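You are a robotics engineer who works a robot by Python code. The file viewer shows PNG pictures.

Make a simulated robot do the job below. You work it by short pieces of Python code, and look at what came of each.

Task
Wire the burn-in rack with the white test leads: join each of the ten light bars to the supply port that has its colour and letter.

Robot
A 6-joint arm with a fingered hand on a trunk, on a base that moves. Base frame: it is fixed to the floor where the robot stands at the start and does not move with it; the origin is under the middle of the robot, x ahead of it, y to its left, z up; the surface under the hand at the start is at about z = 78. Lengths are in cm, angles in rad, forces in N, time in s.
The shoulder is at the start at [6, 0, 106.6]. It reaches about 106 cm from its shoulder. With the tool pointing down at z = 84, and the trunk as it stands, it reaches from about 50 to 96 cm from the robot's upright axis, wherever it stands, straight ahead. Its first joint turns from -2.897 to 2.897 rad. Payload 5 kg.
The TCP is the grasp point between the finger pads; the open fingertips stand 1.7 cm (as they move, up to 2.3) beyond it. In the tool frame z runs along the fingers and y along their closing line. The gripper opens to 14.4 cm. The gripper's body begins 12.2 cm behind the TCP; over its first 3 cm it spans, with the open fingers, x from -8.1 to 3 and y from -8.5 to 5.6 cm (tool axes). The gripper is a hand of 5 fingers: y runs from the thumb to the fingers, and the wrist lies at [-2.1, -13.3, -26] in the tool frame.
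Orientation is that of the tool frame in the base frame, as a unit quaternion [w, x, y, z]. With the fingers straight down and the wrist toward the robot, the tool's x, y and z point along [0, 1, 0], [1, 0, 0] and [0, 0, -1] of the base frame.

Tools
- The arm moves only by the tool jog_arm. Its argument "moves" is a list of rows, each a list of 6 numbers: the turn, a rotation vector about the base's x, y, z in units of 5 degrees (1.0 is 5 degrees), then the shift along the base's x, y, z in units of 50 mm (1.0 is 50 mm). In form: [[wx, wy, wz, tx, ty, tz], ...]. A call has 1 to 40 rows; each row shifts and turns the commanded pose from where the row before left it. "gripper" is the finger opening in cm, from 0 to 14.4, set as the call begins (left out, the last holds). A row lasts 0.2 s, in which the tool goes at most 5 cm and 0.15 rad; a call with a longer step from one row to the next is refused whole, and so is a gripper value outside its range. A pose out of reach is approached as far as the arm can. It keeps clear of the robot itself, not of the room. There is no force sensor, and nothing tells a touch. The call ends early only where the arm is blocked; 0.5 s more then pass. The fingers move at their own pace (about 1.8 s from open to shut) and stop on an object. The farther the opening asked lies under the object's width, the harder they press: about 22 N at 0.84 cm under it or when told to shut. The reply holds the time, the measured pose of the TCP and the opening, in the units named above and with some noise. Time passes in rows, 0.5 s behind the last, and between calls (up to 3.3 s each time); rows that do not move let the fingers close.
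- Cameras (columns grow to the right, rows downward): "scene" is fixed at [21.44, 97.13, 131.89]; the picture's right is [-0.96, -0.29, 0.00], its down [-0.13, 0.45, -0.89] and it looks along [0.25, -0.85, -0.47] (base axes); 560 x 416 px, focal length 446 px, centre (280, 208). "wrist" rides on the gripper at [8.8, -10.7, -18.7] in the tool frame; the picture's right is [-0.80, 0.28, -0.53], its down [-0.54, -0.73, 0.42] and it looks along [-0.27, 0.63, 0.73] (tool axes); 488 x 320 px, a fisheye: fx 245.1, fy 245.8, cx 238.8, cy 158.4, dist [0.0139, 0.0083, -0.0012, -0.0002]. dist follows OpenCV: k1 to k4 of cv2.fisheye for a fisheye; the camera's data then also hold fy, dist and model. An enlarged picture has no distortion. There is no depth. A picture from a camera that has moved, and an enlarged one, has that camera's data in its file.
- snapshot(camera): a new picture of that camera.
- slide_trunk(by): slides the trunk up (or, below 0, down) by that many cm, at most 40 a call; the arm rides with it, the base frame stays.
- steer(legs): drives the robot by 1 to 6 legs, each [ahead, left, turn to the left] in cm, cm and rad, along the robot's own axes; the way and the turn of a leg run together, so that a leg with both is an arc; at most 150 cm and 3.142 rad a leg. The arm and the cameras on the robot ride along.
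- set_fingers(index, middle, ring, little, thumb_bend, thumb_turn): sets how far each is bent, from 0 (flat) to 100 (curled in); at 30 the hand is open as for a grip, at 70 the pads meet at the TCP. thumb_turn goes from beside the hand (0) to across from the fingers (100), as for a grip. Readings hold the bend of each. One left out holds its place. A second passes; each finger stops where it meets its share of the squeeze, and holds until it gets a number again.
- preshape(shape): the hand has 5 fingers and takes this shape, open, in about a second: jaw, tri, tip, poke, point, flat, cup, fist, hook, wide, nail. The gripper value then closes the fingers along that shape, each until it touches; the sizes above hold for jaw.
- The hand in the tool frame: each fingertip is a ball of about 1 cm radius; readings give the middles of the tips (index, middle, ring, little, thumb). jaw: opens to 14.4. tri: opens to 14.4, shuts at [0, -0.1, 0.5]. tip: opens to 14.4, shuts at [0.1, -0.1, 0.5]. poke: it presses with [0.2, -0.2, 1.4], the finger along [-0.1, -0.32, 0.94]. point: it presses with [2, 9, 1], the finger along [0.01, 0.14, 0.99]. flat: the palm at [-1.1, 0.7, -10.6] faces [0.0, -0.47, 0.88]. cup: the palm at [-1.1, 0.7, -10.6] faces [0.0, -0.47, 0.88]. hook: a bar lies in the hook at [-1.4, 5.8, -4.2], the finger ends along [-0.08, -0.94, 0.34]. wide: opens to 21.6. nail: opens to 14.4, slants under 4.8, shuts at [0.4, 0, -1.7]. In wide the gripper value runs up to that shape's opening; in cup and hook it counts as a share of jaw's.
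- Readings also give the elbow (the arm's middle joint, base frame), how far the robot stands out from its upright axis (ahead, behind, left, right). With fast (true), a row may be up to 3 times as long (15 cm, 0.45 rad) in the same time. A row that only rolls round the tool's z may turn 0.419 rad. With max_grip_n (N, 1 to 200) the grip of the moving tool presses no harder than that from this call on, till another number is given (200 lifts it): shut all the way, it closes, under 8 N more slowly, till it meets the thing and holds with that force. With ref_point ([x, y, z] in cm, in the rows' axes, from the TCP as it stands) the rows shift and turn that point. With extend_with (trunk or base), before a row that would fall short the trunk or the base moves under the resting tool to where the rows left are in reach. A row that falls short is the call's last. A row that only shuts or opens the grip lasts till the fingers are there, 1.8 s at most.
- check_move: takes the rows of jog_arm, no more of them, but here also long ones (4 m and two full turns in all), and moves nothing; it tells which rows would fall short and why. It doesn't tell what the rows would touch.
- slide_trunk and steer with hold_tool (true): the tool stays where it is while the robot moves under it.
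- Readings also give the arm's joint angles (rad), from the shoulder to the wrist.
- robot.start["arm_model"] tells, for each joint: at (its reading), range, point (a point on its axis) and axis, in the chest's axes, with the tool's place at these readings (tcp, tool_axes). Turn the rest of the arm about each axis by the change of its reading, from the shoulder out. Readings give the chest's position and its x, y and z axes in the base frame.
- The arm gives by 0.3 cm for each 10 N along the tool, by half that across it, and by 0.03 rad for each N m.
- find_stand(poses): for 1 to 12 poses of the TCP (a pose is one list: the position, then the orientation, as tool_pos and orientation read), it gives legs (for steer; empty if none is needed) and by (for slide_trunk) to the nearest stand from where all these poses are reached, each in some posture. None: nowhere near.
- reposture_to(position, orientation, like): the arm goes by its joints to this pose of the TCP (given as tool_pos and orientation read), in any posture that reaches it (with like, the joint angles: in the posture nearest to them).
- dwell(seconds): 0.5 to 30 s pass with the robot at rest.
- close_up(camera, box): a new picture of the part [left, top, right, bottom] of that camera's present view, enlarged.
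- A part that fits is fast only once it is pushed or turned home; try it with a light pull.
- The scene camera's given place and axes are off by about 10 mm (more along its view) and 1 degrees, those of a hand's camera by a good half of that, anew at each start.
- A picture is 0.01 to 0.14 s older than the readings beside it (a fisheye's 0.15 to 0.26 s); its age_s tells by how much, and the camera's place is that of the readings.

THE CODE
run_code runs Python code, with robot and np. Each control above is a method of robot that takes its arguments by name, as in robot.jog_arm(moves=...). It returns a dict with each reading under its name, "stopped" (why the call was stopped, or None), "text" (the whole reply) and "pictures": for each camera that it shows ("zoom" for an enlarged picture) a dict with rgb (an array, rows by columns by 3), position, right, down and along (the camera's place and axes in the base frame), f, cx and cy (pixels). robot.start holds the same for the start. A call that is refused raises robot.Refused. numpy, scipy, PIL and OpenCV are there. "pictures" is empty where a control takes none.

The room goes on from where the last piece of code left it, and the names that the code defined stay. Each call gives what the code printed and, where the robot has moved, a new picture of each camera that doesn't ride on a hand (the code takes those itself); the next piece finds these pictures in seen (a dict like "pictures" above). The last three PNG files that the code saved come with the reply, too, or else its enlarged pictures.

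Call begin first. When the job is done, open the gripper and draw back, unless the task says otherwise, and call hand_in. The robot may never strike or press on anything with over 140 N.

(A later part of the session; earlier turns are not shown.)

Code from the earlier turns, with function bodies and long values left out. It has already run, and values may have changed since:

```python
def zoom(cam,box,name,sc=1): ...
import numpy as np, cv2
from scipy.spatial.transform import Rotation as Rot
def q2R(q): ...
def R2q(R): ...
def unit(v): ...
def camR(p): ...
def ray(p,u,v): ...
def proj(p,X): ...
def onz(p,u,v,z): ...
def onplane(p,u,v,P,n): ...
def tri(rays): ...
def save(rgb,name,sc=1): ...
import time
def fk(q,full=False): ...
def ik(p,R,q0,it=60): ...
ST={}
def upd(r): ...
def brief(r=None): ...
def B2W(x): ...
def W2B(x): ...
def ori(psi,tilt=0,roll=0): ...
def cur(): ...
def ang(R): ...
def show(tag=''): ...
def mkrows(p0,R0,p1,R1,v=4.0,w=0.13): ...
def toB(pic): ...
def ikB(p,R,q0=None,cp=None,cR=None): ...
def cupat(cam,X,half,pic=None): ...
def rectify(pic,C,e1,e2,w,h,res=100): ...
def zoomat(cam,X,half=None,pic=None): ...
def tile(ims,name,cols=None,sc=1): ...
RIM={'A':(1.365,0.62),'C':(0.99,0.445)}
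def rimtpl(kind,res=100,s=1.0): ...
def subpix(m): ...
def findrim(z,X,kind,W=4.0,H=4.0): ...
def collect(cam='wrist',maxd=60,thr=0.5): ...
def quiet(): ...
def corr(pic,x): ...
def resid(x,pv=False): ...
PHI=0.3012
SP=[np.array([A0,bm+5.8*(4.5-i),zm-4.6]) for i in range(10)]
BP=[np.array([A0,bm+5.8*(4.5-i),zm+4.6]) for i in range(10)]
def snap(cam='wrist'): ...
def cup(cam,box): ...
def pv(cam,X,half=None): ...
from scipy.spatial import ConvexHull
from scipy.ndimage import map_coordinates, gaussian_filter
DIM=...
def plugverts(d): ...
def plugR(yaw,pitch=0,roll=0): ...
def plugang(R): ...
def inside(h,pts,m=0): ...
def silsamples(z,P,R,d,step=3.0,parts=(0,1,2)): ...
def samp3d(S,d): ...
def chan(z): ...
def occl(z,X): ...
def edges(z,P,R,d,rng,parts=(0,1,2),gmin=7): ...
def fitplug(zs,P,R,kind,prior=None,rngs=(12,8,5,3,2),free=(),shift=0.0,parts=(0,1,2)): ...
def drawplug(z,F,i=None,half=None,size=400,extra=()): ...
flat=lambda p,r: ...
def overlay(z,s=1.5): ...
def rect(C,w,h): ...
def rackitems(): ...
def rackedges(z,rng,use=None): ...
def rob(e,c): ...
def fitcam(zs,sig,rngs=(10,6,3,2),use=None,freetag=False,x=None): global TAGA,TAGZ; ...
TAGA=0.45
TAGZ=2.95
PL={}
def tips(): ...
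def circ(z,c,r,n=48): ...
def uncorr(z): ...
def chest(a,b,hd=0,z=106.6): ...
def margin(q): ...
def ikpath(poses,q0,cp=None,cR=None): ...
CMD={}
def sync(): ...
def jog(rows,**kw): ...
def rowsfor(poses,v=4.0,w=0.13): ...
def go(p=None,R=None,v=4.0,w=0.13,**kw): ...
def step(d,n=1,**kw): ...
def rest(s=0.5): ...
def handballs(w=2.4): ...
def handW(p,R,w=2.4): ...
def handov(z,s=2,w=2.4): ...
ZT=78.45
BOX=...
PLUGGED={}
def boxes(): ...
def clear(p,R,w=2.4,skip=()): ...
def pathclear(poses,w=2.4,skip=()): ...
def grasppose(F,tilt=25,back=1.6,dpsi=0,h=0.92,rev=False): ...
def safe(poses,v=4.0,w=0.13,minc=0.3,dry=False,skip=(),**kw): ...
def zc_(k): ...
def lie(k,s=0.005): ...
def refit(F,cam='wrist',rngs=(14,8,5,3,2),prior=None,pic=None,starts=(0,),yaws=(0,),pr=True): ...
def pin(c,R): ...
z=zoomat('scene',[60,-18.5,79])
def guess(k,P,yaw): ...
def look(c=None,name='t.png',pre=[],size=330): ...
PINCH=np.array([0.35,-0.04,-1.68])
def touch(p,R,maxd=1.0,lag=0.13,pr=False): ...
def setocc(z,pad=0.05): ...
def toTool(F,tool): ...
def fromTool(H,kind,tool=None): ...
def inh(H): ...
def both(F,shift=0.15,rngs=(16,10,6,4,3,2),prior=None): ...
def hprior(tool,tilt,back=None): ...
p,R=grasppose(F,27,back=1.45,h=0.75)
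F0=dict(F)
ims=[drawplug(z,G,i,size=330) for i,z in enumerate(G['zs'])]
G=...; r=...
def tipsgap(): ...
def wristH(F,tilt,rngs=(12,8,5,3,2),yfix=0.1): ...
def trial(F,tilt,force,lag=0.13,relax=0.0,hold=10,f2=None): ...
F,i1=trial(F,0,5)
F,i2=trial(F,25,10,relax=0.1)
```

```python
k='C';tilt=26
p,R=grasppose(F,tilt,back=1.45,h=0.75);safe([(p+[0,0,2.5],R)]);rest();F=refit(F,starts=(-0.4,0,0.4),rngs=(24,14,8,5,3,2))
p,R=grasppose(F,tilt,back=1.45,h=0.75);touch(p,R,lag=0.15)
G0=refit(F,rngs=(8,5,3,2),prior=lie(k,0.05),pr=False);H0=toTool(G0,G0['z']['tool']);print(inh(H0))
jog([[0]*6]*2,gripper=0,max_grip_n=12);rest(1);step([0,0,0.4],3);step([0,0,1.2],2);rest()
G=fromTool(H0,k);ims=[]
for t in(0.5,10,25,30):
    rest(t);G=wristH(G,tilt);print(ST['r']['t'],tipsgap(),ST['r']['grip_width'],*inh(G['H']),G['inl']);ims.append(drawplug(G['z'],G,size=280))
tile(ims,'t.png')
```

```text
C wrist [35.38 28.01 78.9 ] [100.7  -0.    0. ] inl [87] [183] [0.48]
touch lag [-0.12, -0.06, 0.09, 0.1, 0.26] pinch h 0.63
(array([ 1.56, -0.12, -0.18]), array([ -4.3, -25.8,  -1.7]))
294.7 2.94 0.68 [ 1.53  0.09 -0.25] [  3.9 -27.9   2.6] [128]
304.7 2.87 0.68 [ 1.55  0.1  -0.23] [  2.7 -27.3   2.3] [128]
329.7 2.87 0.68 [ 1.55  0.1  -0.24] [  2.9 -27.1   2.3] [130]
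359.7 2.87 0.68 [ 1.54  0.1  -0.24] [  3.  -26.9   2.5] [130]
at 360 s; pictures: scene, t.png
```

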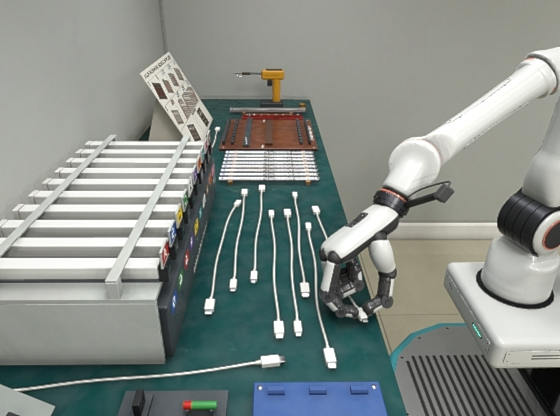

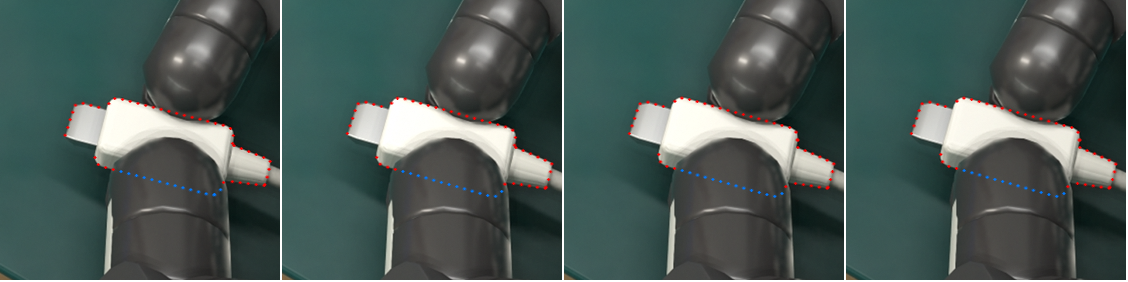

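```python
lib9=r'''
HELD={}
def tooltilt(H):
    return -plugang(ori(0,0)@H[1])[1]
def wristH(F,R0,rngs=(12,8,5,3,2),sy=0.03,starts=(0,)):
    """in-hand pose from the wrist camera alone. R0: expected plug axes in the tool frame"""
    z=setocc(zoomat('wrist',F['P']+F['R']@[-1,0,0]));p,R=z['tool']
    def pr(P,Rp):
        d=R.T@(P-p)+R.T@Rp@[-1.5,0,0]-PINCH;e=Rot.from_matrix((R@R0).T@Rp).as_rotvec(degrees=True)
        return np.r_[e[0]/2,e[1]/6,e[2]/10,(d[1]+0.02)/sy]
    best=None
    for s in starts:
        G=fitplug([z],F['P']+F['R']@[s,0,0],F['R'],F['kind'],rngs=rngs,prior=pr)
        if best is None or G['inl'][0]>best['inl'][0]: best=G
    G=best;G['z']=z;G['H']=toTool(G,z['tool']);return G
def held(): return fromTool(HELD['H'],HELD['kind'])
def recheck(pr=True,**kw):
    G=wristH(held(),HELD['R0'],**kw);HELD['H']=G['H']
    if pr: print('in hand',*inh(G['H']),'inl',G['inl'],'w',ST['r']['grip_width'])
    return G
def pick(F,tilt=27,rev=False,dpsi=-2,back=None,open_=1.0,force=12,hover=2.5,via=(),minc=0.25,lift=1.6,fit=True,skip=()):
    k=F['kind'];back=back or ((1.55 if k=='A' else 1.5) if not rev else 1.35);gw=DIM[k][1]+open_
    p,R=grasppose(F,tilt,back=back,h=0.75,rev=rev,dpsi=dpsi)
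    safe(list(via)+[(p+[0,0,hover],R)],gripper=gw,minc=minc,skip=skip);rest()
    if fit:
        F0=F;F=refit(F,starts=(-0.5,0,0.5),rngs=(24,14,8,5,3,2))
        if F['inl'][0]<45 or np.linalg.norm(F['P']-F0['P'])>1.5:
            save(drawplug(F['z'],F,half=4),'t.png');raise RuntimeError('poor fit')
    p,R=grasppose(F,tilt,back=back,h=0.75,rev=rev,dpsi=dpsi);c=clear(p,R,gw,skip)
    if c[0]<minc: raise RuntimeError(f'tight {c}')
    touch(p,R,lag=0.15)
    Fp=dict(F);Fp['P']=F['P'].copy();pp,RR=cur();c=pp+RR@PINCH
    H0=toTool(F,cur());R0=ori(0,tilt).T@plugR(183 if rev else 3)
    d=H0[1].T@(H0[0]-PINCH);H0=(PINCH+R0@[d[0],0,-0.2],R0)
    jog([[0]*6]*2,gripper=0,max_grip_n=force);rest(1);step([0,0,0.4],3);step([0,0,lift-0.4],2);rest()
    HELD.update(H=H0,R0=R0,kind=k);G=recheck(rngs=(20,12,8,5,3,2))
    if ST['r']['grip_width']<0.3: save(drawplug(G['z'],G),'t.png');raise RuntimeError('lost')
    return G
def toolfor(P,Rp):
    H=HELD['H'];R=Rp@H[1].T;return np.array(P,float)-R@H[0],R
def place(P,yaw,via=(),up=4,open_=0.9,minc=0.25,v=2.5,skip=()):
    k=HELD['kind'];p,R=toolfor([P[0],P[1],zc_(k)],plugR(yaw));a=ang(R);c=p+R@PINCH;R=ori(a[0],a[1]);c[2]=ZT+0.8;p=c-R@PINCH
    safe(list(via)+[(p+[0,0,1.5],R)],v=v,w=0.1,minc=minc,skip=skip);go(p+[0,0,0.05],R,v=0.5)
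    jog([[0]*6]*2,gripper=DIM[k][1]+open_);step([0,0,1.2],2);step([0,0,up-1.2],2);HELD.clear();return guess(k,P,yaw)
'''
open('lib9.py','w').write(lib9); exec(lib9)
HELD.update(H=G['H'],R0=G['H'][1],kind='C')
PL[(8,'C')]=place((35.9,28.0),96)
F=PL[(2,'A')]
for d in(-5,-10,-15,-20): print(d,[clear(*grasppose(F,t,back=1.35,h=0.75,rev=True,dpsi=d),2.4) for t in(0,15,27)])
```

```text
-5 [(-0.25, 'rack'), (-0.16, 'rack'), (-0.63, 'led')]
-10 [(-0.2, 'rack'), (-0.03, 'rack'), (-0.7, 'led')]
-15 [(-0.1, 'rack'), (0.16, 'rack'), (-0.8, 'led')]
-20 [(0.04, 'rack'), (0.4, 'rack'), (-0.84, 'led')]
at 365 s; pictures: scene
```

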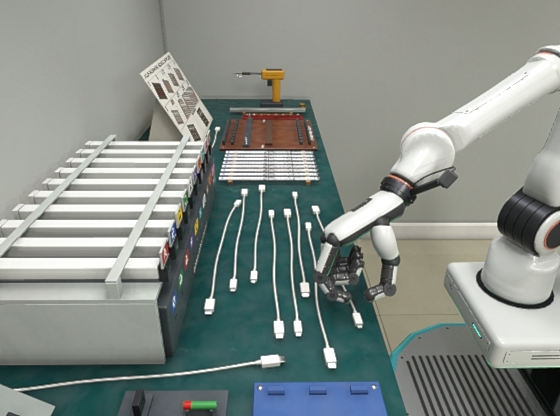

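```python
safe([((45,15,90),None),((52,-24,92),ori(65,10))]);rest();show()
w=snap();sc=snap('scene')
def topview(z,a0,a1,b0,b1,zz,res=12,grid=5):
    im=rectify(z,[(a0+a1)/2,(b0+b1)/2,zz],[0,-1,0],[-1,0,0],b1-b0,a1-a0,res).copy()
    for a_ in range(int(np.ceil(a0/grid))*grid,int(a1)+1,grid):
        y=int((a1-a_)*res);cv2.putText(im,str(a_),(2,y+4),0,0.4,(255,255,0),1,cv2.LINE_AA)
        for b_ in range(int(np.ceil(b0/grid))*grid,int(b1)+1,grid): cv2.circle(im,(int((b1-b_)*res),y),1,(255,255,0),-1)
    for b_ in range(int(np.ceil(b0/grid))*grid,int(b1)+1,grid): cv2.putText(im,str(b_),(int((b1-b_)*res)-8,im.shape[0]-4),0,0.4,(255,255,0),1,cv2.LINE_AA)
    return im
safe([((55,-48,96),ori(65,10))]);rest();show();w=snap()
z=cup('wrist',[60,40,300,280])
tile([topview(z,35,80,-55,-10,78.6,14)],'t.png');save(w['rgb'],'w.png',1.5)
```

```text
t 369.8 p [ 52.01 -23.96  91.69] ang [65.3 10.2  0.1] w 2.09 J [ 0.52  0.17  1.5  -0.02  0.99 -0.38] stop None
Traceback (most recent call last):
  File "code48", line 11, in <module>
    safe([((55,-48,96),ori(65,10))]);rest();show();w=snap()
    ~~~~^^^^^^^^^^^^^^^^^^^^^^^^^^^^
RuntimeError: unsafe path: clearance (7.03, 'rack') joint margin -1.00 q [ 0.803  0.821  0.     0.435 -0.101  1.566 -0.736]
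at 370 s; pictures: scene
```

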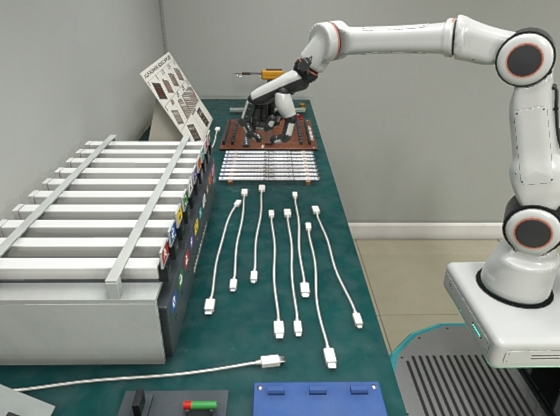

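```python
safe([((54,-22,92),ori(5,15))]);rest();show();w=snap()
z=zoomat('wrist',[60,-33,79],half=100)
tile([topview(z,40,80,-55,-15,78.9,16)],'t.png');save(w['rgb'],'w.png',1.5)
```

```text
t 372.7 p [ 53.98 -21.99  91.83] ang [ 5.2 14.9 -0. ] w 2.09 J [ 0.2   0.21  1.45 -0.99  1.32  1.19] stop None
at 373 s; pictures: scene, t.png, w.png
```

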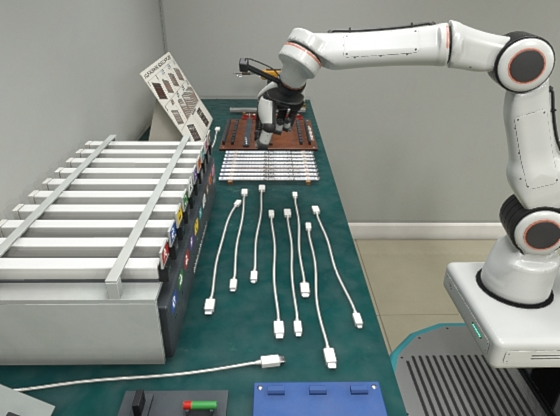

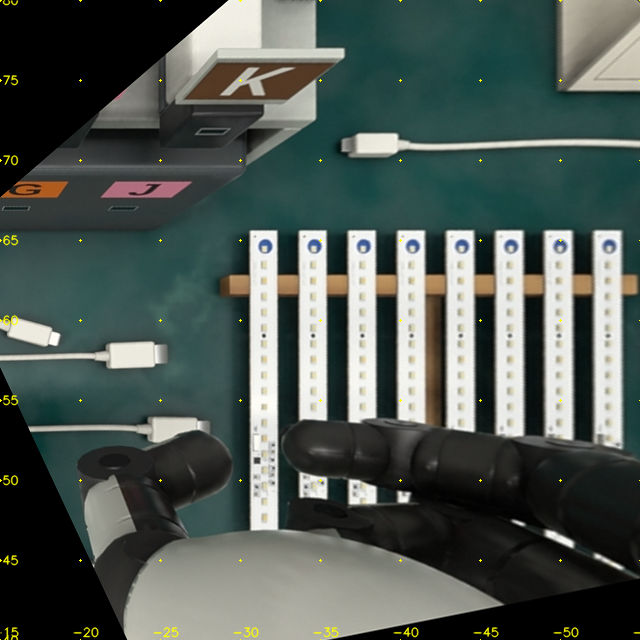

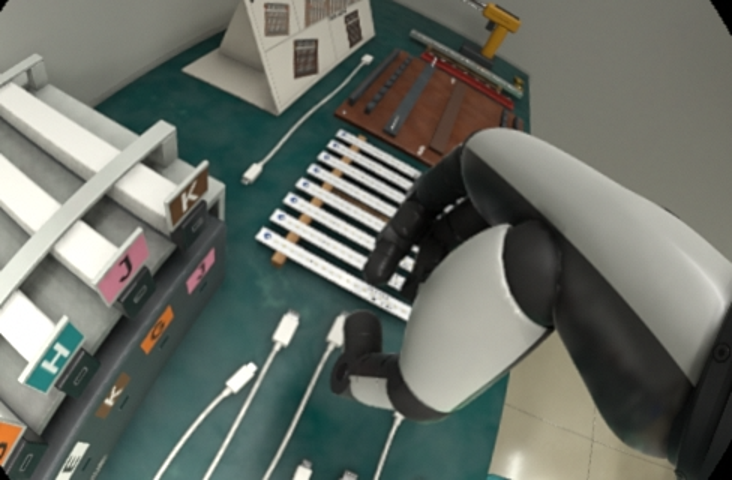

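```python
BOX.clear()
BOX.update(rack=([65.6,-25.5,70],[100,35.8,94.4]),tags=([66.0,-23.2,70],[66.5,33.2,96.6]),rail=([68.5,-26,70],[72,36,95.8]),tray=([30,41,70],[51,90,80.3]),fix=([52,42,70],[69,90,83]),plate=([70,42,70],[100,90,97]),led=([34,-75,70],[66,-30,80.0]),card=([74,-75,70],[100,-49.5,112]))
for key in[(2,'A'),(3,'A'),(4,'C')]:
    F=PL[key];print(key)
    for d in(0,10,20,30): print(' ',d,[(t,)+clear(*grasppose(F,t,back=1.55,h=0.75,dpsi=d),2.4) for t in(-15,0,10,20,27)])
SEEDS=[np.array([0,0.3,0,1.7,-1.2,1.2,2.0]),np.array([0,0.3,0,1.7,0,0.8,0.0])]
def standscore(poses,a,b,z,hd=0):
    cp,cR=chest(a,b,hd,z);best=(-1,0,0)
    for s in SEEDS:
        q,e=ikB(*poses[0],s,cp,cR)
        if e>2e-3 or q[5]<0: continue
        qq,m,sg=ikpath([poses[0]]+poses,q,cp,cR)
        if m>0: best=max(best,(min(m,sg*0.9,0.5)+0.1*min(m,0.8),m,sg))
        break
    return best
def findstand(poses,As=(-3,-9,-15),Bs=None,Zs=(84,92,100),top=4):
    bm=np.mean([p[1] for p,R in poses]);Bs=Bs if Bs is not None else np.round(bm+np.array([-12,0,12,24,36]))
    out=sorted([(standscore(poses,a,b,z),a,b,z) for a in As for b in Bs for z in Zs],reverse=True)
    for s,a,b,z in out[:top]: print('  stand',a,b,z,np.round(s,2))
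    return out[0]
def inspose(i,row,gap,tilt=27):
    R=ori(0,tilt);return pin((SP if row=='A' else BP)[i]+[-1.55-gap,0,0.2],R),R
F=PL[(2,'A')];p,R=grasppose(F,-10,back=1.55,h=0.75,dpsi=10)
t0=time.time();findstand([inspose(9,'A',0),(p+[0,0,8],ori(0,0)),(p+[0,0,8],R),(p,R)]);print(time.time()-t0)
```

```text
(2, 'A')
  0 [(-15, -0.44, 'tags'), (0, -1.67, 'tags'), (10, -2.3, 'tags'), (20, -3.43, 'tags'), (27, -4.15, 'tags')]
  10 [(-15, -1.42, 'tags'), (0, -1.41, 'tags'), (10, -1.71, 'tags'), (20, -2.58, 'tags'), (27, -3.47, 'tags')]
  20 [(-15, -1.93, 'tags'), (0, -1.03, 'tags'), (10, -1.0, 'tags'), (20, -1.77, 'tags'), (27, -2.94, 'tags')]
  30 [(-15, -1.89, 'tags'), (0, -0.7, 'rail'), (10, -0.24, 'tags'), (20, -1.1, 'tags'), (27, -1.65, 'tags')]
(3, 'A')
  0 [(-15, 2.02, 'table'), (0, 0.54, 'tags'), (10, -0.25, 'tags'), (20, -1.67, 'tags'), (27, -3.07, 'tags')]
  10 [(-15, 1.84, 'rail'), (0, 0.67, 'tags'), (10, 0.06, 'tags'), (20, -1.26, 'tags'), (27, -2.5, 'tags')]
  20 [(-15, 0.79, 'tags'), (0, 0.9, 'tags'), (10, 0.5, 'tags'), (20, -0.22, 'tags'), (27, -0.65, 'tags')]
  30 [(-15, 0.34, 'tags'), (0, 0.85, 'led'), (10, 0.91, 'tags'), (20, 1.2, 'led'), (27, 1.18, 'table')]
(4, 'C')
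  0 [(-15, 0.97, 'tags'), (0, 1.21, 'tags'), (10, 0.49, 'tags'), (20, -0.86, 'tags'), (27, -2.06, 'tags')]
  10 [(-15, -0.16, 'rack'), (0, 1.14, 'tags'), (10, 1.09, 'tags'), (20, 0.37, 'tags'), (27, -0.15, 'tags')]
  20 [(-15, -1.76, 'rack'), (0, 0.26, 'tags'), (10, 1.79, 'tags'), (20, 1.76, 'table'), (27, 1.18, 'table')]
  30 [(-15, -2.12, 'rack'), (0, -0.21, 'tags'), (10, 1.81, 'tags'), (20, 1.76, 'table'), (27, 1.18, 'table')]
  stand -3 -22.0 100 [0.46 0.41 1.04]
  stand -3 -34.0 100 [0.43 0.39 1.24]
  stand -3 -10.0 100 [0.4  0.36 0.85]
  stand -3 2.0 100 [0.19 0.17 0.66]
4.653519630432129
at 373 s; pictures: none, as the robot has not moved
```

```python
def stand(a,b,z=None):
    if z is not None and z>W2B(ST['cp'])[2]+1: upd(robot.slide_trunk(by=float(z-ST['cp'][2]),hold_tool=True));z=None
    x,y,h=ST['r']['robot x, y, heading'];d=B2W([a,b,0])-[x,y,0];d=Rot.from_rotvec([0,0,-h]).apply(d)
    if np.linalg.norm(d)>1:
        r=upd(robot.steer(legs=[[float(d[0]),float(d[1]),float(PHI-h)]],hold_tool=True))
        if r['stopped']: print(r['text'])
    if z is not None and abs(z-ST['cp'][2])>1: upd(robot.slide_trunk(by=float(z-ST['cp'][2]),hold_tool=True))
    sync();print('chest',W2B(ST['cp']).round(1));show()
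safe([((52,-20,96),ori(0,10))]);stand(-4,-22,100)
F=PL[(3,'A')];p,R=grasppose(F,0,back=1.55,h=0.75,dpsi=10)
print(safe([((48,-24,90),ori(-45,0)),(p+[0,0,2.5],R)],dry=True))
print(robot.check_move(moves=[[float(x) for x in r] for r in rowsfor([((48,-24,90),ori(-45,0)),(p+[0,0,2.5],R),(p,R)])])['text'])
```

```text
chest [ -4.  -21.9  99.8]
 t 383.0 p [ 51.91 -19.76  95.84] ang [-0.2 10.2 -0.4] w 2.09 J [-0.35  0.09  1.91 -1.15  1.56  1.77] stop None
((3.08, 'tags'), 0.69, np.float64(1.64))
every row is in reach
fingertips at the last pose, as now bent (base frame): [[56.7, -9.8, 79.1], [58.4, -7.3, 84.2], [57.8, -5.0, 85.3], [57.3, -3.4, 86.3], [60.6, -7.9, 79.3]]
at 383 s; pictures: scene
```

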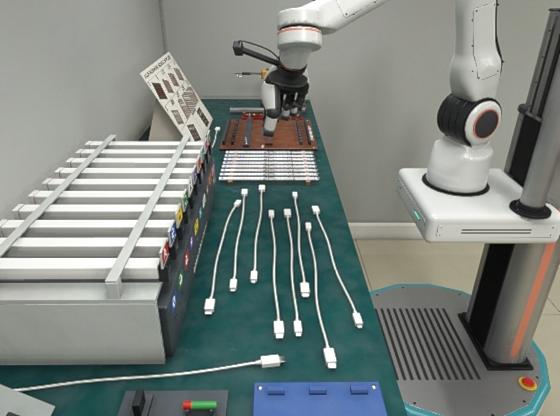

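```python
safe([((48,-24,90),ori(-45,0)),(p+[0,0,2.5],R)],gripper=2.6);rest();show()
F=refit(F,starts=(-0.5,0,0.5));G2=refit(F,'scene')
z=zoomat('scene',[62,-24,93],half=60)
tile([drawplug(F['z'],F,half=4),handov(z,1,2.6)],'t.png')
```

```text
t 386.4 p [ 53.34 -25.56  80.1 ] ang [-81.3  -0.2  -0.1] w 2.38 J [-0.01  0.74  1.36 -0.79  2.08  2.31] stop None
A wrist [ 53.24 -27.25  78.95] [-90.9  -0.   -0. ] inl [110] [183] [0.37]
A scene [ 52.99 -27.21  78.95] [-90.7  -0.    0. ] inl [47] [49] [0.35]
at 386 s; pictures: scene, t.png
```

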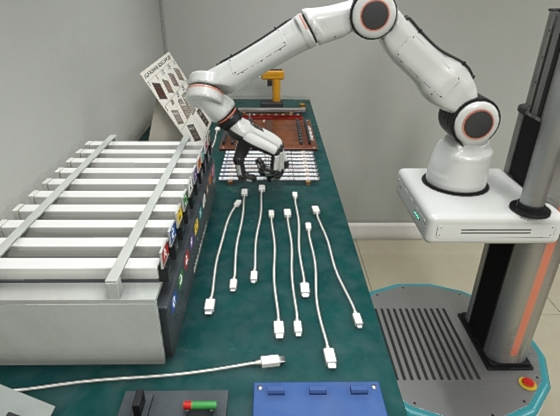

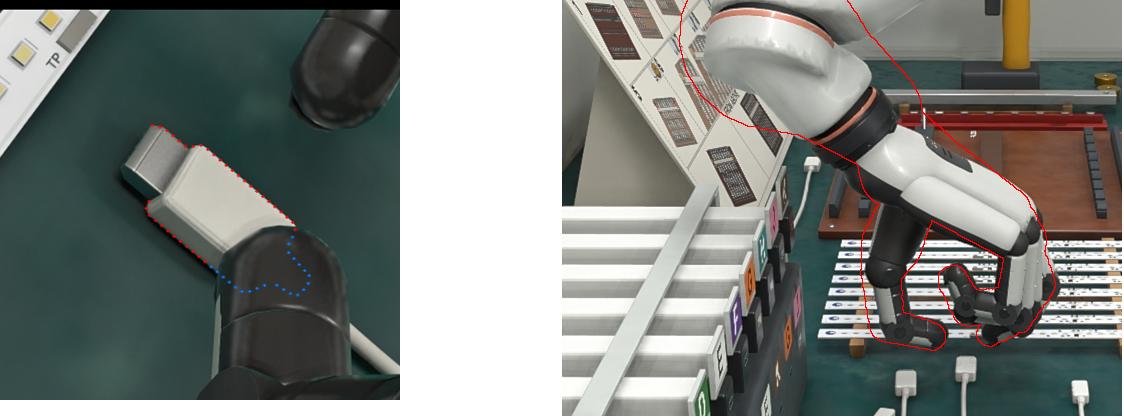

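```python
def pivrows(c0,R0,c1,R1,w=0.1):
    dr=Rot.from_matrix(R1@R0.T).as_rotvec();n=int(np.linalg.norm(dr)/w)+1
    return [(pin(c0+(c1-c0)*k/n,Rot.from_rotvec(dr*k/n).as_matrix()@R0),Rot.from_rotvec(dr*k/n).as_matrix()@R0) for k in range(1,n+1)]
def cpin(): return CMD['p']+CMD['R']@PINCH
def retilt(P,yaw,tilt=27,via=(),force=12,minc=0.25):
    k=HELD['kind'];p,R=toolfor([P[0],P[1],zc_(k)],plugR(yaw));a=ang(R);c=p+R@PINCH;R=ori(a[0],a[1]);c[2]=ZT+0.8;p=c-R@PINCH
    safe(list(via)+[(p+[0,0,1.5],R)],v=2,w=0.1,minc=minc);go(p+[0,0,0.05],R,v=0.5)
    jog([[0]*6]*2,gripper=DIM[k][1]+0.8);step([0,0,0.3])
    c=cpin();safe(pivrows(c,R,c,ori(a[0],tilt)),minc=minc);rest()
    F=refit(guess(k,P,yaw),starts=(-0.3,0.3),yaws=(0,-12,12),rngs=(24,14,8,5,3,2));HELD.clear();return F
def regrip(F,tilt=27,force=12,back=None,lift=1.6,dpsi=-2):
    k=F['kind'];back=back or (1.55 if k=='A' else 1.5)
    p,R=grasppose(F,tilt,back=back,h=0.75,dpsi=dpsi);touch(p,R,lag=0.15)
    H0=toTool(F,cur());R0=ori(0,tilt).T@plugR(3);d=H0[1].T@(H0[0]-PINCH);H0=(PINCH+R0@[d[0],0,-0.2],R0)
    jog([[0]*6]*2,gripper=0,max_grip_n=force);rest(1);step([0,0,0.4],3);step([0,0,lift-0.4],2);rest()
    HELD.update(H=H0,R0=R0,kind=k);G=recheck(rngs=(20,12,8,5,3,2))
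    if ST['r']['grip_width']<0.3: save(drawplug(G['z'],G),'t.png');raise RuntimeError('lost')
    return G
G=pick(F,tilt=0,dpsi=5,fit=False);i1=drawplug(G['z'],G,size=300)
F=retilt((54.3,-24.3),-48)
z=zoomat('scene',F['P'],half=45)
tile([i1,drawplug(F['z'],F,size=300),z['rgb']],'t.png')
```

```text
touch lag [0.11, 0.02, 0.11, 0.15, 0.25] pinch h 0.81
in hand [ 1.34  0.06 -0.29] [-4.6 -2.1 -2.1] inl [101] w 1.09
Traceback (most recent call last):
  File "code53", line 21, in <module>
    F=retilt((54.3,-24.3),-48)
  File "code53", line 10, in retilt
    c=cpin();safe(pivrows(c,R,c,ori(a[0],tilt)),minc=minc);rest()
             ~~~~^^^^^^^^^^^^^^^^^^^^^^^^^^^^^^^^^^^^^^^^^
RuntimeError: unsafe path: clearance (-0.45, 'tags') joint margin 0.27 q [-0.328  0.585  0.     1.798 -1.129  1.548  2.733]
at 402 s; pictures: scene, 743_zoom.png
```

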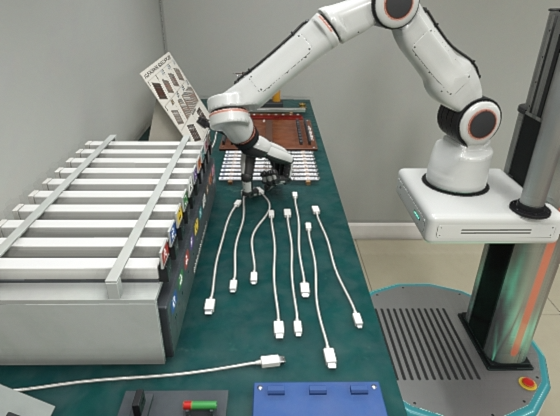

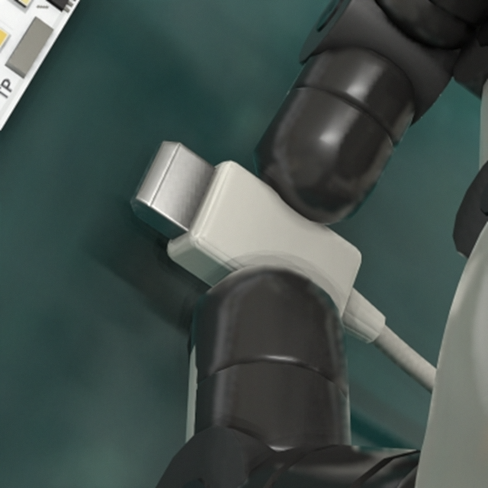

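```python
show();p,R=cur();print(p+R@[8.9,-10.8,-19.4],clear(p,R))
z=zoomat('scene',p+R@[8.9,-10.8,-18.4]);F=refit(guess('A',(54.3,-24.3),-48),starts=(-0.3,0.3),yaws=(0,-12,12),rngs=(24,14,8,5,3,2))
tile([handov(z,1),drawplug(F['z'],F,half=4)],'t.png')
```

```text
t 402.4 p [ 53.17 -23.29  77.9 ] ang [-43.3   2.1   0. ] w 2.4 J [-0.18  0.64  1.59 -0.93  1.74  2.14] stop None
[ 66.527 -21.04   97.618] (-0.78, 'tags')
A wrist [ 54.53 -25.51  78.95] [-61.7  -0.   -0. ] inl [148] [206] [0.58]
at 402 s; pictures: t.png
```

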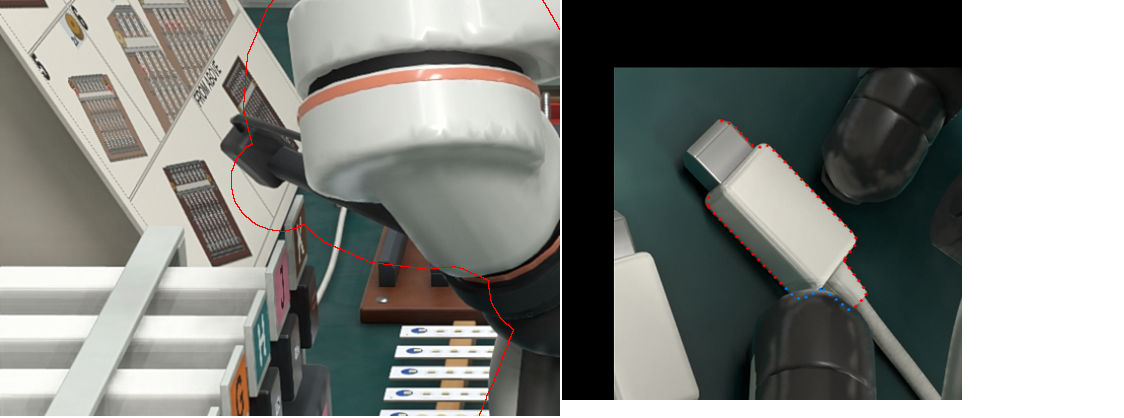

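```python
src=open('lib8.py').read()
src=src.replace("chain((0,-6.5,-20.5,1.2),(8.8,-10.6,-19.6,1.2));chain((8.9,-10.8,-19.4,1.8),(8.9,-10.9,-19.5,1.8))","chain((0,-6.5,-20.5,1.1),(8.8,-11.2,-20.3,1.1));chain((9.2,-11.4,-20.1,1.7),(9.2,-11.5,-20.3,1.7))")
src=src.replace("chain((-2.1,-6.5,-20.5,3.6),(-2.1,-10,-23.5,4.4),(-2.1,-13.3,-26,6.0))","chain((-2.1,-6.5,-20.5,3.4),(-2.1,-10,-23.5,3.7),(-2.1,-13.3,-26.3,5.4))")
open('lib8.py','w').write(src);B_=dict(BOX);exec(src);BOX.clear();BOX.update(B_)
HELD.clear()
step([0,0,1.8],2)
p,R=grasppose(F,27,back=1.55,h=0.75,dpsi=0);print(clear(p,R))
G=pick(F,tilt=27,dpsi=0,hover=2.0)
z=zoomat('scene',G['P'],half=45)
tile([drawplug(G['z'],G,size=400),z['rgb']],'t.png')
```

```text
(1.18, 'table')
A wrist [ 54.57 -25.4   78.95] [-61.4  -0.    0. ] inl [140] [209] [0.63]
touch lag [0.33, 0.44] pinch h 1.26
in hand [ 1.96  0.09 -0.88] [ -7.4 -36.5  -4.1] inl [88] w 0.78
at 413 s; pictures: scene, t.png
```

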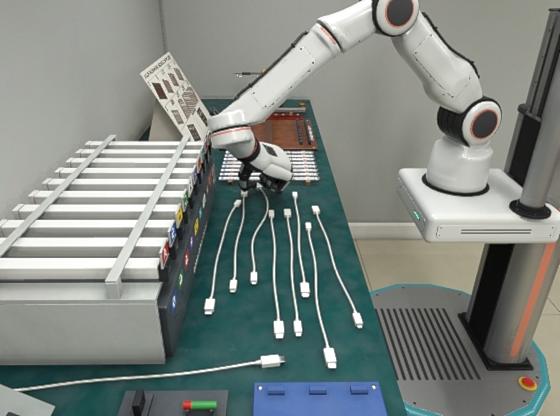

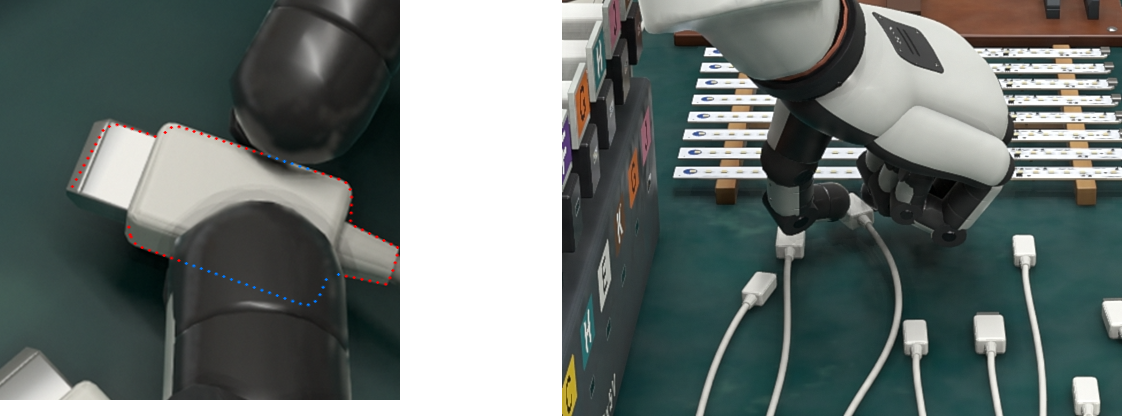

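```python
print(cpin());R=CMD['R']
go(pin((50.7,-24.6,ZT+2.2),R),R,v=1);go(pin((50.7,-24.6,ZT+1.2),R),R,v=0.5);show()
jog([[0]*6]*2,gripper=2.5);step([0,0,1.6],2);rest();HELD.clear()
F=refit(guess('A',(51.5,-26.2),-62),starts=(-0.5,0.3),yaws=(0,-12,12),rngs=(30,14,8,5,3,2))
z=zoomat('scene',F['P'],half=45)
tile([drawplug(F['z'],F,half=4),z['rgb']],'t.png')
```

```text
[ 53.83  -24.042  80.87 ]
 t 415.2 p [ 50.97 -24.99  78.08] ang [-61.7  27.    0. ] w 0.8 J [-0.27  0.64  1.7  -1.04  1.73  2.79] stop None
A wrist [ 51.44 -26.7   78.95] [-82.2  -0.   -0. ] inl [129] [208] [0.37]
at 418 s; pictures: scene, t.png
```

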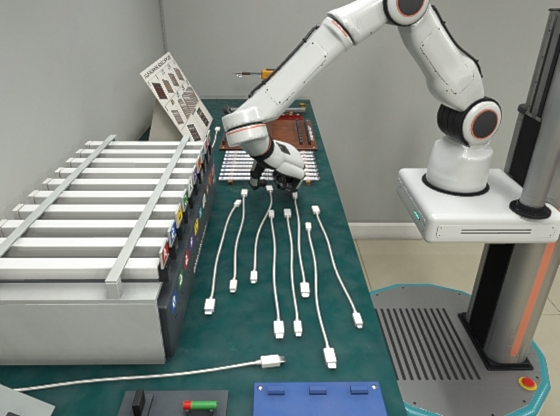

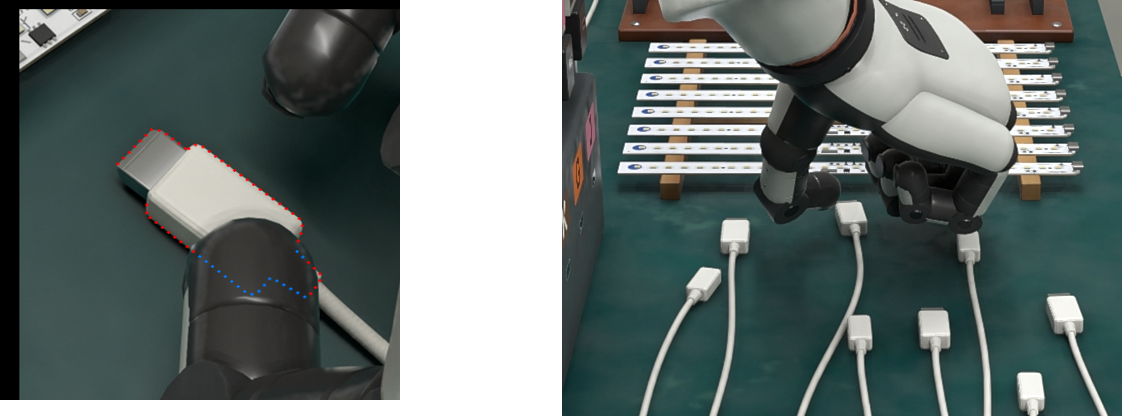

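```python
PL[(3,'A')]=F
R=ori(0,15)
safe([(pin((51,-24,85),ori(-60,20)),ori(-60,20)),(pin((55.3,-23.0,84),R),R)],gripper=0.3,max_grip_n=5)
safe([(pin((55.5,-23.0,ZT+0.95),R),R)],v=1.2);show()
safe([(pin((58.0,-23.0,ZT+0.95),R),R)],v=0.4);show()
safe([(pin((57.2,-23.0,ZT+1.0),R),R),(pin((55,-23.0,ZT+7),R),R)],v=2)
z=zoomat('scene',[56,-20,79],half=45);save(z['rgb'],'t.png')
```

```text
t 421.9 p [ 55.76 -23.01  77.77] ang [-0.1 15.  -0.1] w 0.32 J [-0.26  0.39  2.05 -1.22  1.06  2.32] stop None
 t 423.6 p [ 58.25 -22.91  77.55] ang [-0.1 14.9 -0. ] w 0.31 J [-0.25  0.44  1.96 -1.21  1.08  2.27] stop None
at 425 s; pictures: scene, t.png
```

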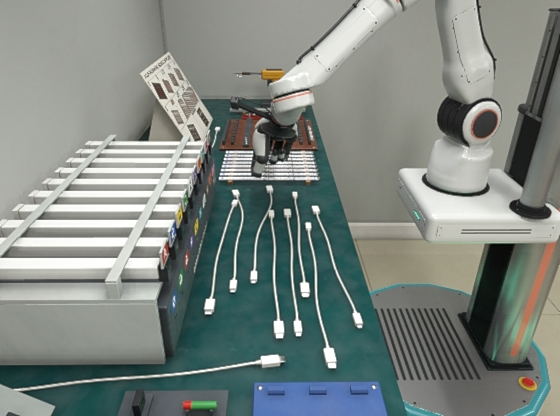

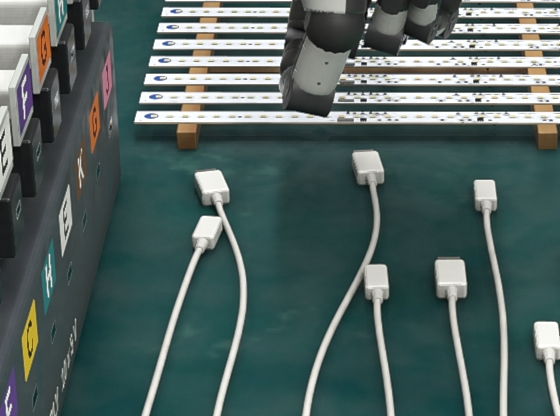

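```python
lib10=r'''
OFF={'d':np.zeros(3)}   # rack frame minus robot frame, near the port
def port(i,row): return (SP if row=='A' else BP)[i]
def rackboxes_occ(z):
    return z
def measure(i,row,rngs=(14,8,5,3,2),pr=True,scene=True):
    X=port(i,row);F=held();k=F['kind'];w=snap('wrist')
    zw=setocc(zoomat('wrist',(F['P']+F['R']@[-0.6,0,0])*0.65+0.35*(X-OFF['d']),pic=w,half=44))
    ex=[zw]
    for Y in ([X+[0,5.8 if i>0 else 0,2.5],BP[i]+[0,2,1]] if row=='A' else [X+[0,5.8 if i>0 else 1,2.5],SP[i]+[0,0,2.5]]):
        e=zoomat('wrist',Y-OFF['d'],pic=w,half=50)
        if e is not None: ex.append(setocc(e))
    pb=[(F['P']+F['R']@[t,0,0],0.95) for t in(0.3,-0.5,-1.4,-2.2)]
    for e in ex: e['occ']=e['occ']+pb
    x0=np.r_[camR(zw).T@OFF['d'],0,0,0]
    x,raw,E=fitcam(ex,np.array([.4,.4,.4,.004,.004,.004]),rngs=(16,10,6,3,2),x=x0)
    zw['occ']=zw['occ'][:-4];zr=corr(zw,x)
    Rd=camR(zr)@camR(zw).T;T=lambda P:zr['position']+Rd@(P-zw['position'])
    zr['occ']=[(T(c),r) for c,r in zw['occ']];P0=T(F['P']);R0=Rd@F['R'];p,R=zw['tool'];pc=T(p+R@PINCH);Rt=Rd@R
    OFF['d']=P0-F['P'];zs=[zr]
    if scene:
        s=zoomat('scene',P0+R0@[-0.6,0,0]);s['occ']=zr['occ']+[(port(j,r_)+[t,0,0],0.85) for (r_,j) in PLUGGED for t in(-0.7,-1.5,-2.3) if (r_,j)!=(row,i)];zs.append(s)
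    def prior(P,Rp):
        d=Rt.T@(P+Rp@[-1.5,0,0]-pc);e=Rot.from_matrix((Rt@HELD['R0']).T@Rp).as_rotvec(degrees=True)
        return np.r_[e[0]/2,e[1]/6,e[2]/10,(d[1]+0.02)/0.06]
    deep=P0[0]+DIM[k][4]>X[0]+0.05
    G=fitplug(zs,P0,R0,k,prior=prior,rngs=rngs,shift=0.015,parts=(0,2) if deep else (0,1,2));G['zs']=zs
    Pr=zw['position']+Rd.T@(G['P']-zr['position']);HELD['H']=(R.T@(Pr-p),R.T@Rd.T@G['R'])
    tip=G['P']+G['R']@[DIM[k][4],0,0];G['tip']=tip-X;G['sho']=G['P']-X;G['ang']=plugang(G['R']);G['i']=i;G['row']=row
    near=np.abs(raw)<1
    if pr: print('tip',G['tip'].round(2),'sho',G['sho'].round(2),'ang',G['ang'].round(1),'inl',G['inl'],'rack',int(near.sum()),len(raw),'off',OFF['d'].round(2),'hand',inh(HELD['H'])[0],'w',ST['r']['grip_width'])
    return G
def drawm(G,size=330,half=3.0):
    X=port(G['i'],G['row']);ex=[(rect(X,*RIM[G['row']]),(0,255,255)),(rect(X+([0,0,2.9] if G['row']=='A' else [TAGA,0,TAGZ]),3.6,2.2),(0,255,255))]
    return [drawplug(z,G,j,size=size,half=half,extra=ex) for j,z in enumerate(G['zs'])]
def correct(G,gap,bias=(0,0),rot=True,v=1.0,aim=(0,0,0)):
    """move so that the plug stands square with its tip gap before the port"""
    k=G['kind'];X=port(G['i'],G['row']);tipr=G['P']+G['R']@[DIM[k][4],0,0]-OFF['d'];p,R=cur()
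    dR=plugR(*aim)@G['R'].T if rot else np.eye(3)
    d=np.array([-gap,bias[0],bias[1]])-G['tip']
    pn=CMD['p']+d+(dR@(p-tipr)-(p-tipr));return go(pn,dR@CMD['R'],v=v,w=0.08)
def approach(i,row,gap=3.0,via=(),v=2.5,minc=0.3,dz=0.0):
    k=HELD['kind'];p,R=toolfor(port(i,row)-OFF['d']+[-gap-DIM[k][4],0,dz],np.eye(3));safe(list(via)+[(p,R)],v=v,w=0.1,minc=minc);rest()
'''
open('lib10.py','w').write(lib10); exec(lib10)
F=PL[(3,'A')];p,R=grasppose(F,26,back=1.55,h=0.75,dpsi=5);print(clear(p,R))
G=pick(F,tilt=26,dpsi=5,via=[(pin((50,-24,86),ori(-45,20)),ori(-45,20))],minc=0.0)
i1=drawplug(G['z'],G,size=330);save(i1,'t.png')
```

```text
(0.55, 'tags')
A wrist [ 51.39 -26.64  78.95] [-82.2  -0.    0. ] inl [147] [206] [0.29]
touch lag [-0.01, -0.02, -0.0, 0.09, 0.19] pinch h 0.68
in hand [ 1.57  0.09 -0.53] [ -1.8 -24.6  -0.8] inl [92] w 1.02
at 437 s; pictures: scene, t.png
```

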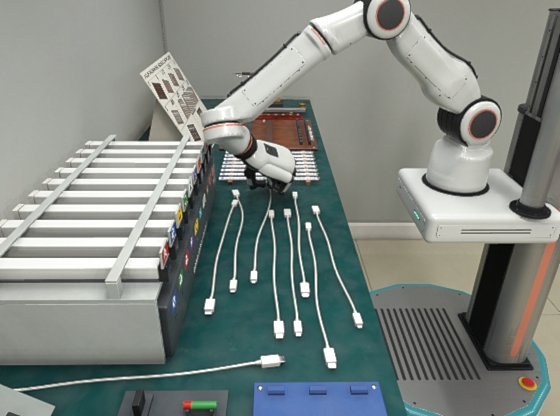

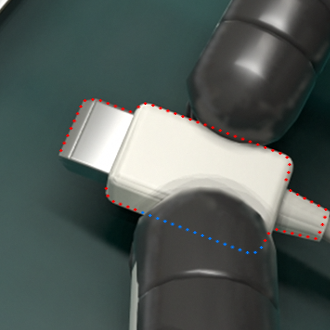

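```python
OFF['d']=np.array([-0.25,0,0.1])
p,R=cur()
approach(9,'A',3.0,via=[(pin((52,-23,84),ori(-50,26)),ori(-50,26))]);show()
G=measure(9,'A');tile(drawm(G,480,4.5),'t.png')
```

```text
t 440.6 p [ 60.53 -21.2   82.29] ang [ 1.7 24.4 -0.2] w 0.98 J [-0.29  0.36  2.01 -1.32  1.03  2.44] stop None
tip [-2.69  0.04  0.28] sho [-3.59  0.06  0.24] ang [-1.5  2.4 -1.5] inl [126, 11] rack 509 556 off [-0.26  0.02  0.01] hand [ 1.92  0.19 -0.34] w 0.98
at 441 s; pictures: scene, t.png
```

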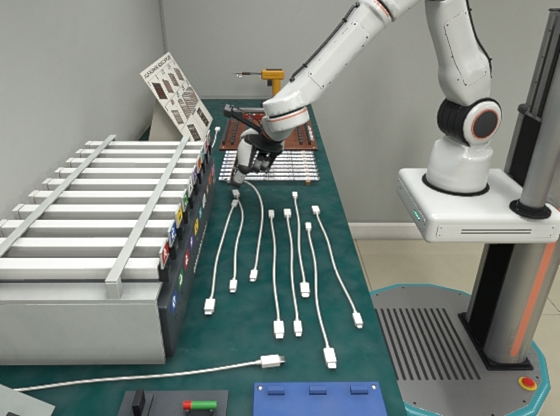

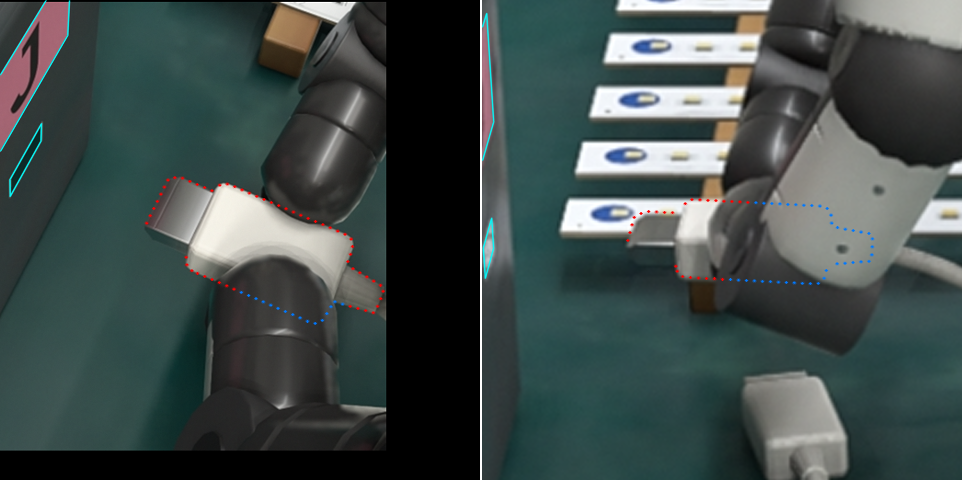

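```python
correct(G,0.9);rest();G=measure(9,'A');ims=drawm(G,400,2.6)
print(ST['r']['fingertips'][0],ST['r']['fingertips'][4])
correct(G,0.35);rest();G=measure(9,'A');ims+=drawm(G,400,2.6)
tile(ims,'t.png',2)
```

```text
tip [-0.91 -0.1  -0.12] sho [-1.8  -0.1  -0.23] ang [-0.1  7.1  3.9] inl [64, 8] rack 542 584 off [-0.23 -0.05  0.06] hand [ 1.78  0.02 -0.76] w 1.0
[0.5, 1.46, -1.58] [0.45, -1.77, -1.87]
tip [-0.64  0.09 -0.34] sho [-1.54  0.13 -0.23] ang [-3.  -7.  -2.4] inl [64, 1] rack 46 59 off [-0.35  0.11  0.05] hand [ 1.72  0.08 -0.79] w 0.86
at 444 s; pictures: scene, t.png
```

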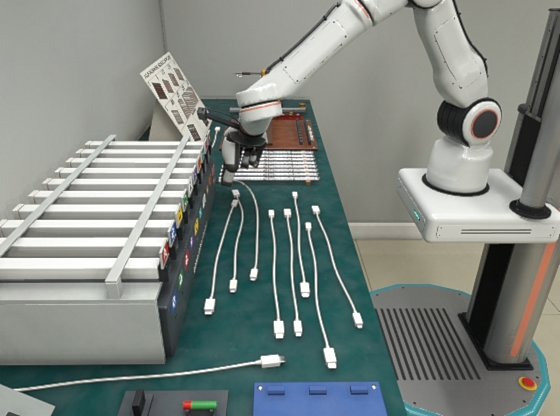

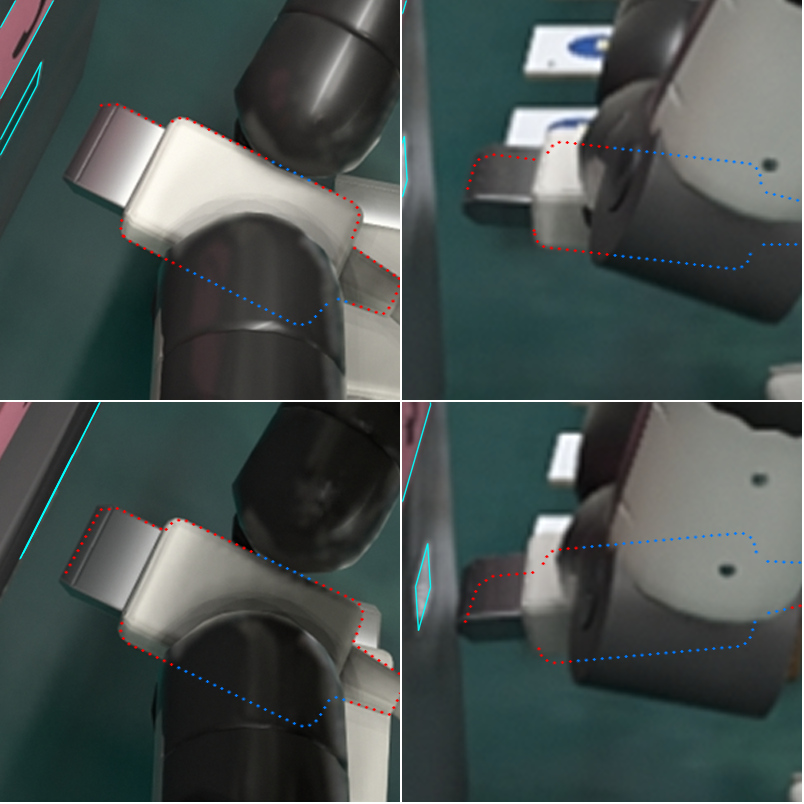

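```python
c=cpin();safe([(pin(c+[-2.2,0,0],ori(1,27)),ori(1,27))],v=1);rest();show()
lib11=r'''
def chans(z):
    if 'c' not in z: z['c']=[gaussian_filter(z['rgb'][...,k].astype(np.float32),0.6) for k in range(3)]
    return z['c']
def silsamples(z,P,R,d,step=3.0,parts=(0,1,2)):
    V=plugverts(d);U=[proj(z,v@R.T+P) for v in V];Hs=[ConvexHull(u) for u in U];out=[]
    for k in parts:
        idx=Hs[k].vertices;u=U[k];cen=u[idx].mean(0);acc=0;o=[];pts=[]
        for i,j in zip(idx,np.roll(idx,-1)):
            e=u[j]-u[i];l=np.linalg.norm(e)
            if l<1e-6: continue
            n=np.array([e[1],-e[0]])/l
            if np.dot(n,u[i]-cen)<0:n=-n
            while acc<l:
                t=acc/l;pts.append(u[i]+t*e);acc+=step;o.append((k,i,j,t,n[0],n[1]))
            acc-=l
        o=np.array(o);pts=np.array(pts);keep=np.ones(len(o),bool)
        for m in range(3):
            if m!=k: keep&=~inside(Hs[m],pts,1.0)
        if k==2: keep&=~((o[:,1]>=12)&(o[:,2]>=12))
        out.append(o[keep])
    return np.concatenate(out)
def edges(z,P,R,d,rng,parts=(0,1,2),gmin=7):
    z['g']=None;sc_=z['f']/np.dot(P-z['position'],z['along'])
    S=silsamples(z,P,R,d,step=3.0 if sc_>40 else 1.8,parts=parts);X=samp3d(S,d)@R.T+P;u=proj(z,X);n=S[:,4:6];C=chans(z)
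    if sc_<40: rng=max(2,rng*0.55)
    ts=np.arange(-np.ceil(rng)-2.5,np.ceil(rng)+2.51,0.5);pts=u[:,None,:]+ts[None,:,None]*n[:,None,:]
    v=np.stack([map_coordinates(c,[pts[...,1]-0.5,pts[...,0]-0.5],order=1,mode='nearest') for c in C],-1)
    v=np.minimum(v,215);tt=ts[4:-4];vi=v[:,:-8];vo=v[:,8:];g=v[:,3:-5]-v[:,5:-3]
    grn=lambda a:a[...,1]-a[...,0]
    body=g[...,0]*(vi[...,0]>80)*(vi[...,0]-vo[...,0]>28)*(grn(vi)<16)*np.where(vo[...,0]<135,1,0.35)
    dg=-(g[...,1]-g[...,0]);ongreen=(grn(vo)>13)&(grn(vi)<grn(vo)-8)
    met=np.where(ongreen,np.maximum(dg*4,0)+0.3*np.abs(g[...,0]),np.abs(g).mean(-1)*0.8*(grn(vi)<13))
    gr=np.where(S[:,0:1]==1,met,body)
    sc=gr*np.exp(-tt**2/(2*(rng*0.8)**2))
    b=sc[:,1:-1].argmax(1)+1;I=np.arange(len(b));g0,g1,g2=gr[I,b-1],gr[I,b],gr[I,b+1]
    t=tt[b]+0.5*np.clip(0.5*(g0-g2)/np.minimum(g0-2*g1+g2,-1e-6),-0.6,0.6)
    Hh,Ww=C[0].shape
    ok=(g1>gmin)&(u[:,0]>2)&(u[:,1]>2)&(u[:,0]<Ww-2)&(u[:,1]<Hh-2)&~occl(z,X)
    if 'amax' in z: ok&=X[:,0]<z['amax']
    wt=np.minimum(g1/20,1)*np.where(S[:,0]==1,0.7,1)
    return S[ok],(u+t[:,None]*n)[ok],wt[ok],len(S)
'''
open('lib11.py','w').write(lib11); exec(lib11)
src=open('lib5.py').read().replace("for z,q in zip(zs,zz): z['g']=q['g']","for z,q in zip(zs,zz): z['c']=q['c']");open('lib5.py','w').write(src)
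D_=dict(DIM);exec(src);DIM.update(D_);exec(lib11)
HELD['H']=(PINCH+HELD['R0']@[1.8,0.05,-0.35],ori(0,26).T@plugR(-1))
G=measure(9,'A');tile(drawm(G,400,2.6),'t.png',2)
```

```text
t 444.8 p [ 61.04 -21.14  82.55] ang [ 1.  26.9  0.1] w 0.86 J [-0.3   0.35  2.02 -1.35  1.02  2.52] stop None
tip [-2.46  0.07  0.43] sho [-3.35  0.13  0.32] ang [-4.2  6.5 -0.7] inl [109, 17] rack 553 591 off [-0.09  0.08 -0.09] hand [ 1.52  0.2  -0.48] w 0.86
at 445 s; pictures: scene, t.png
```

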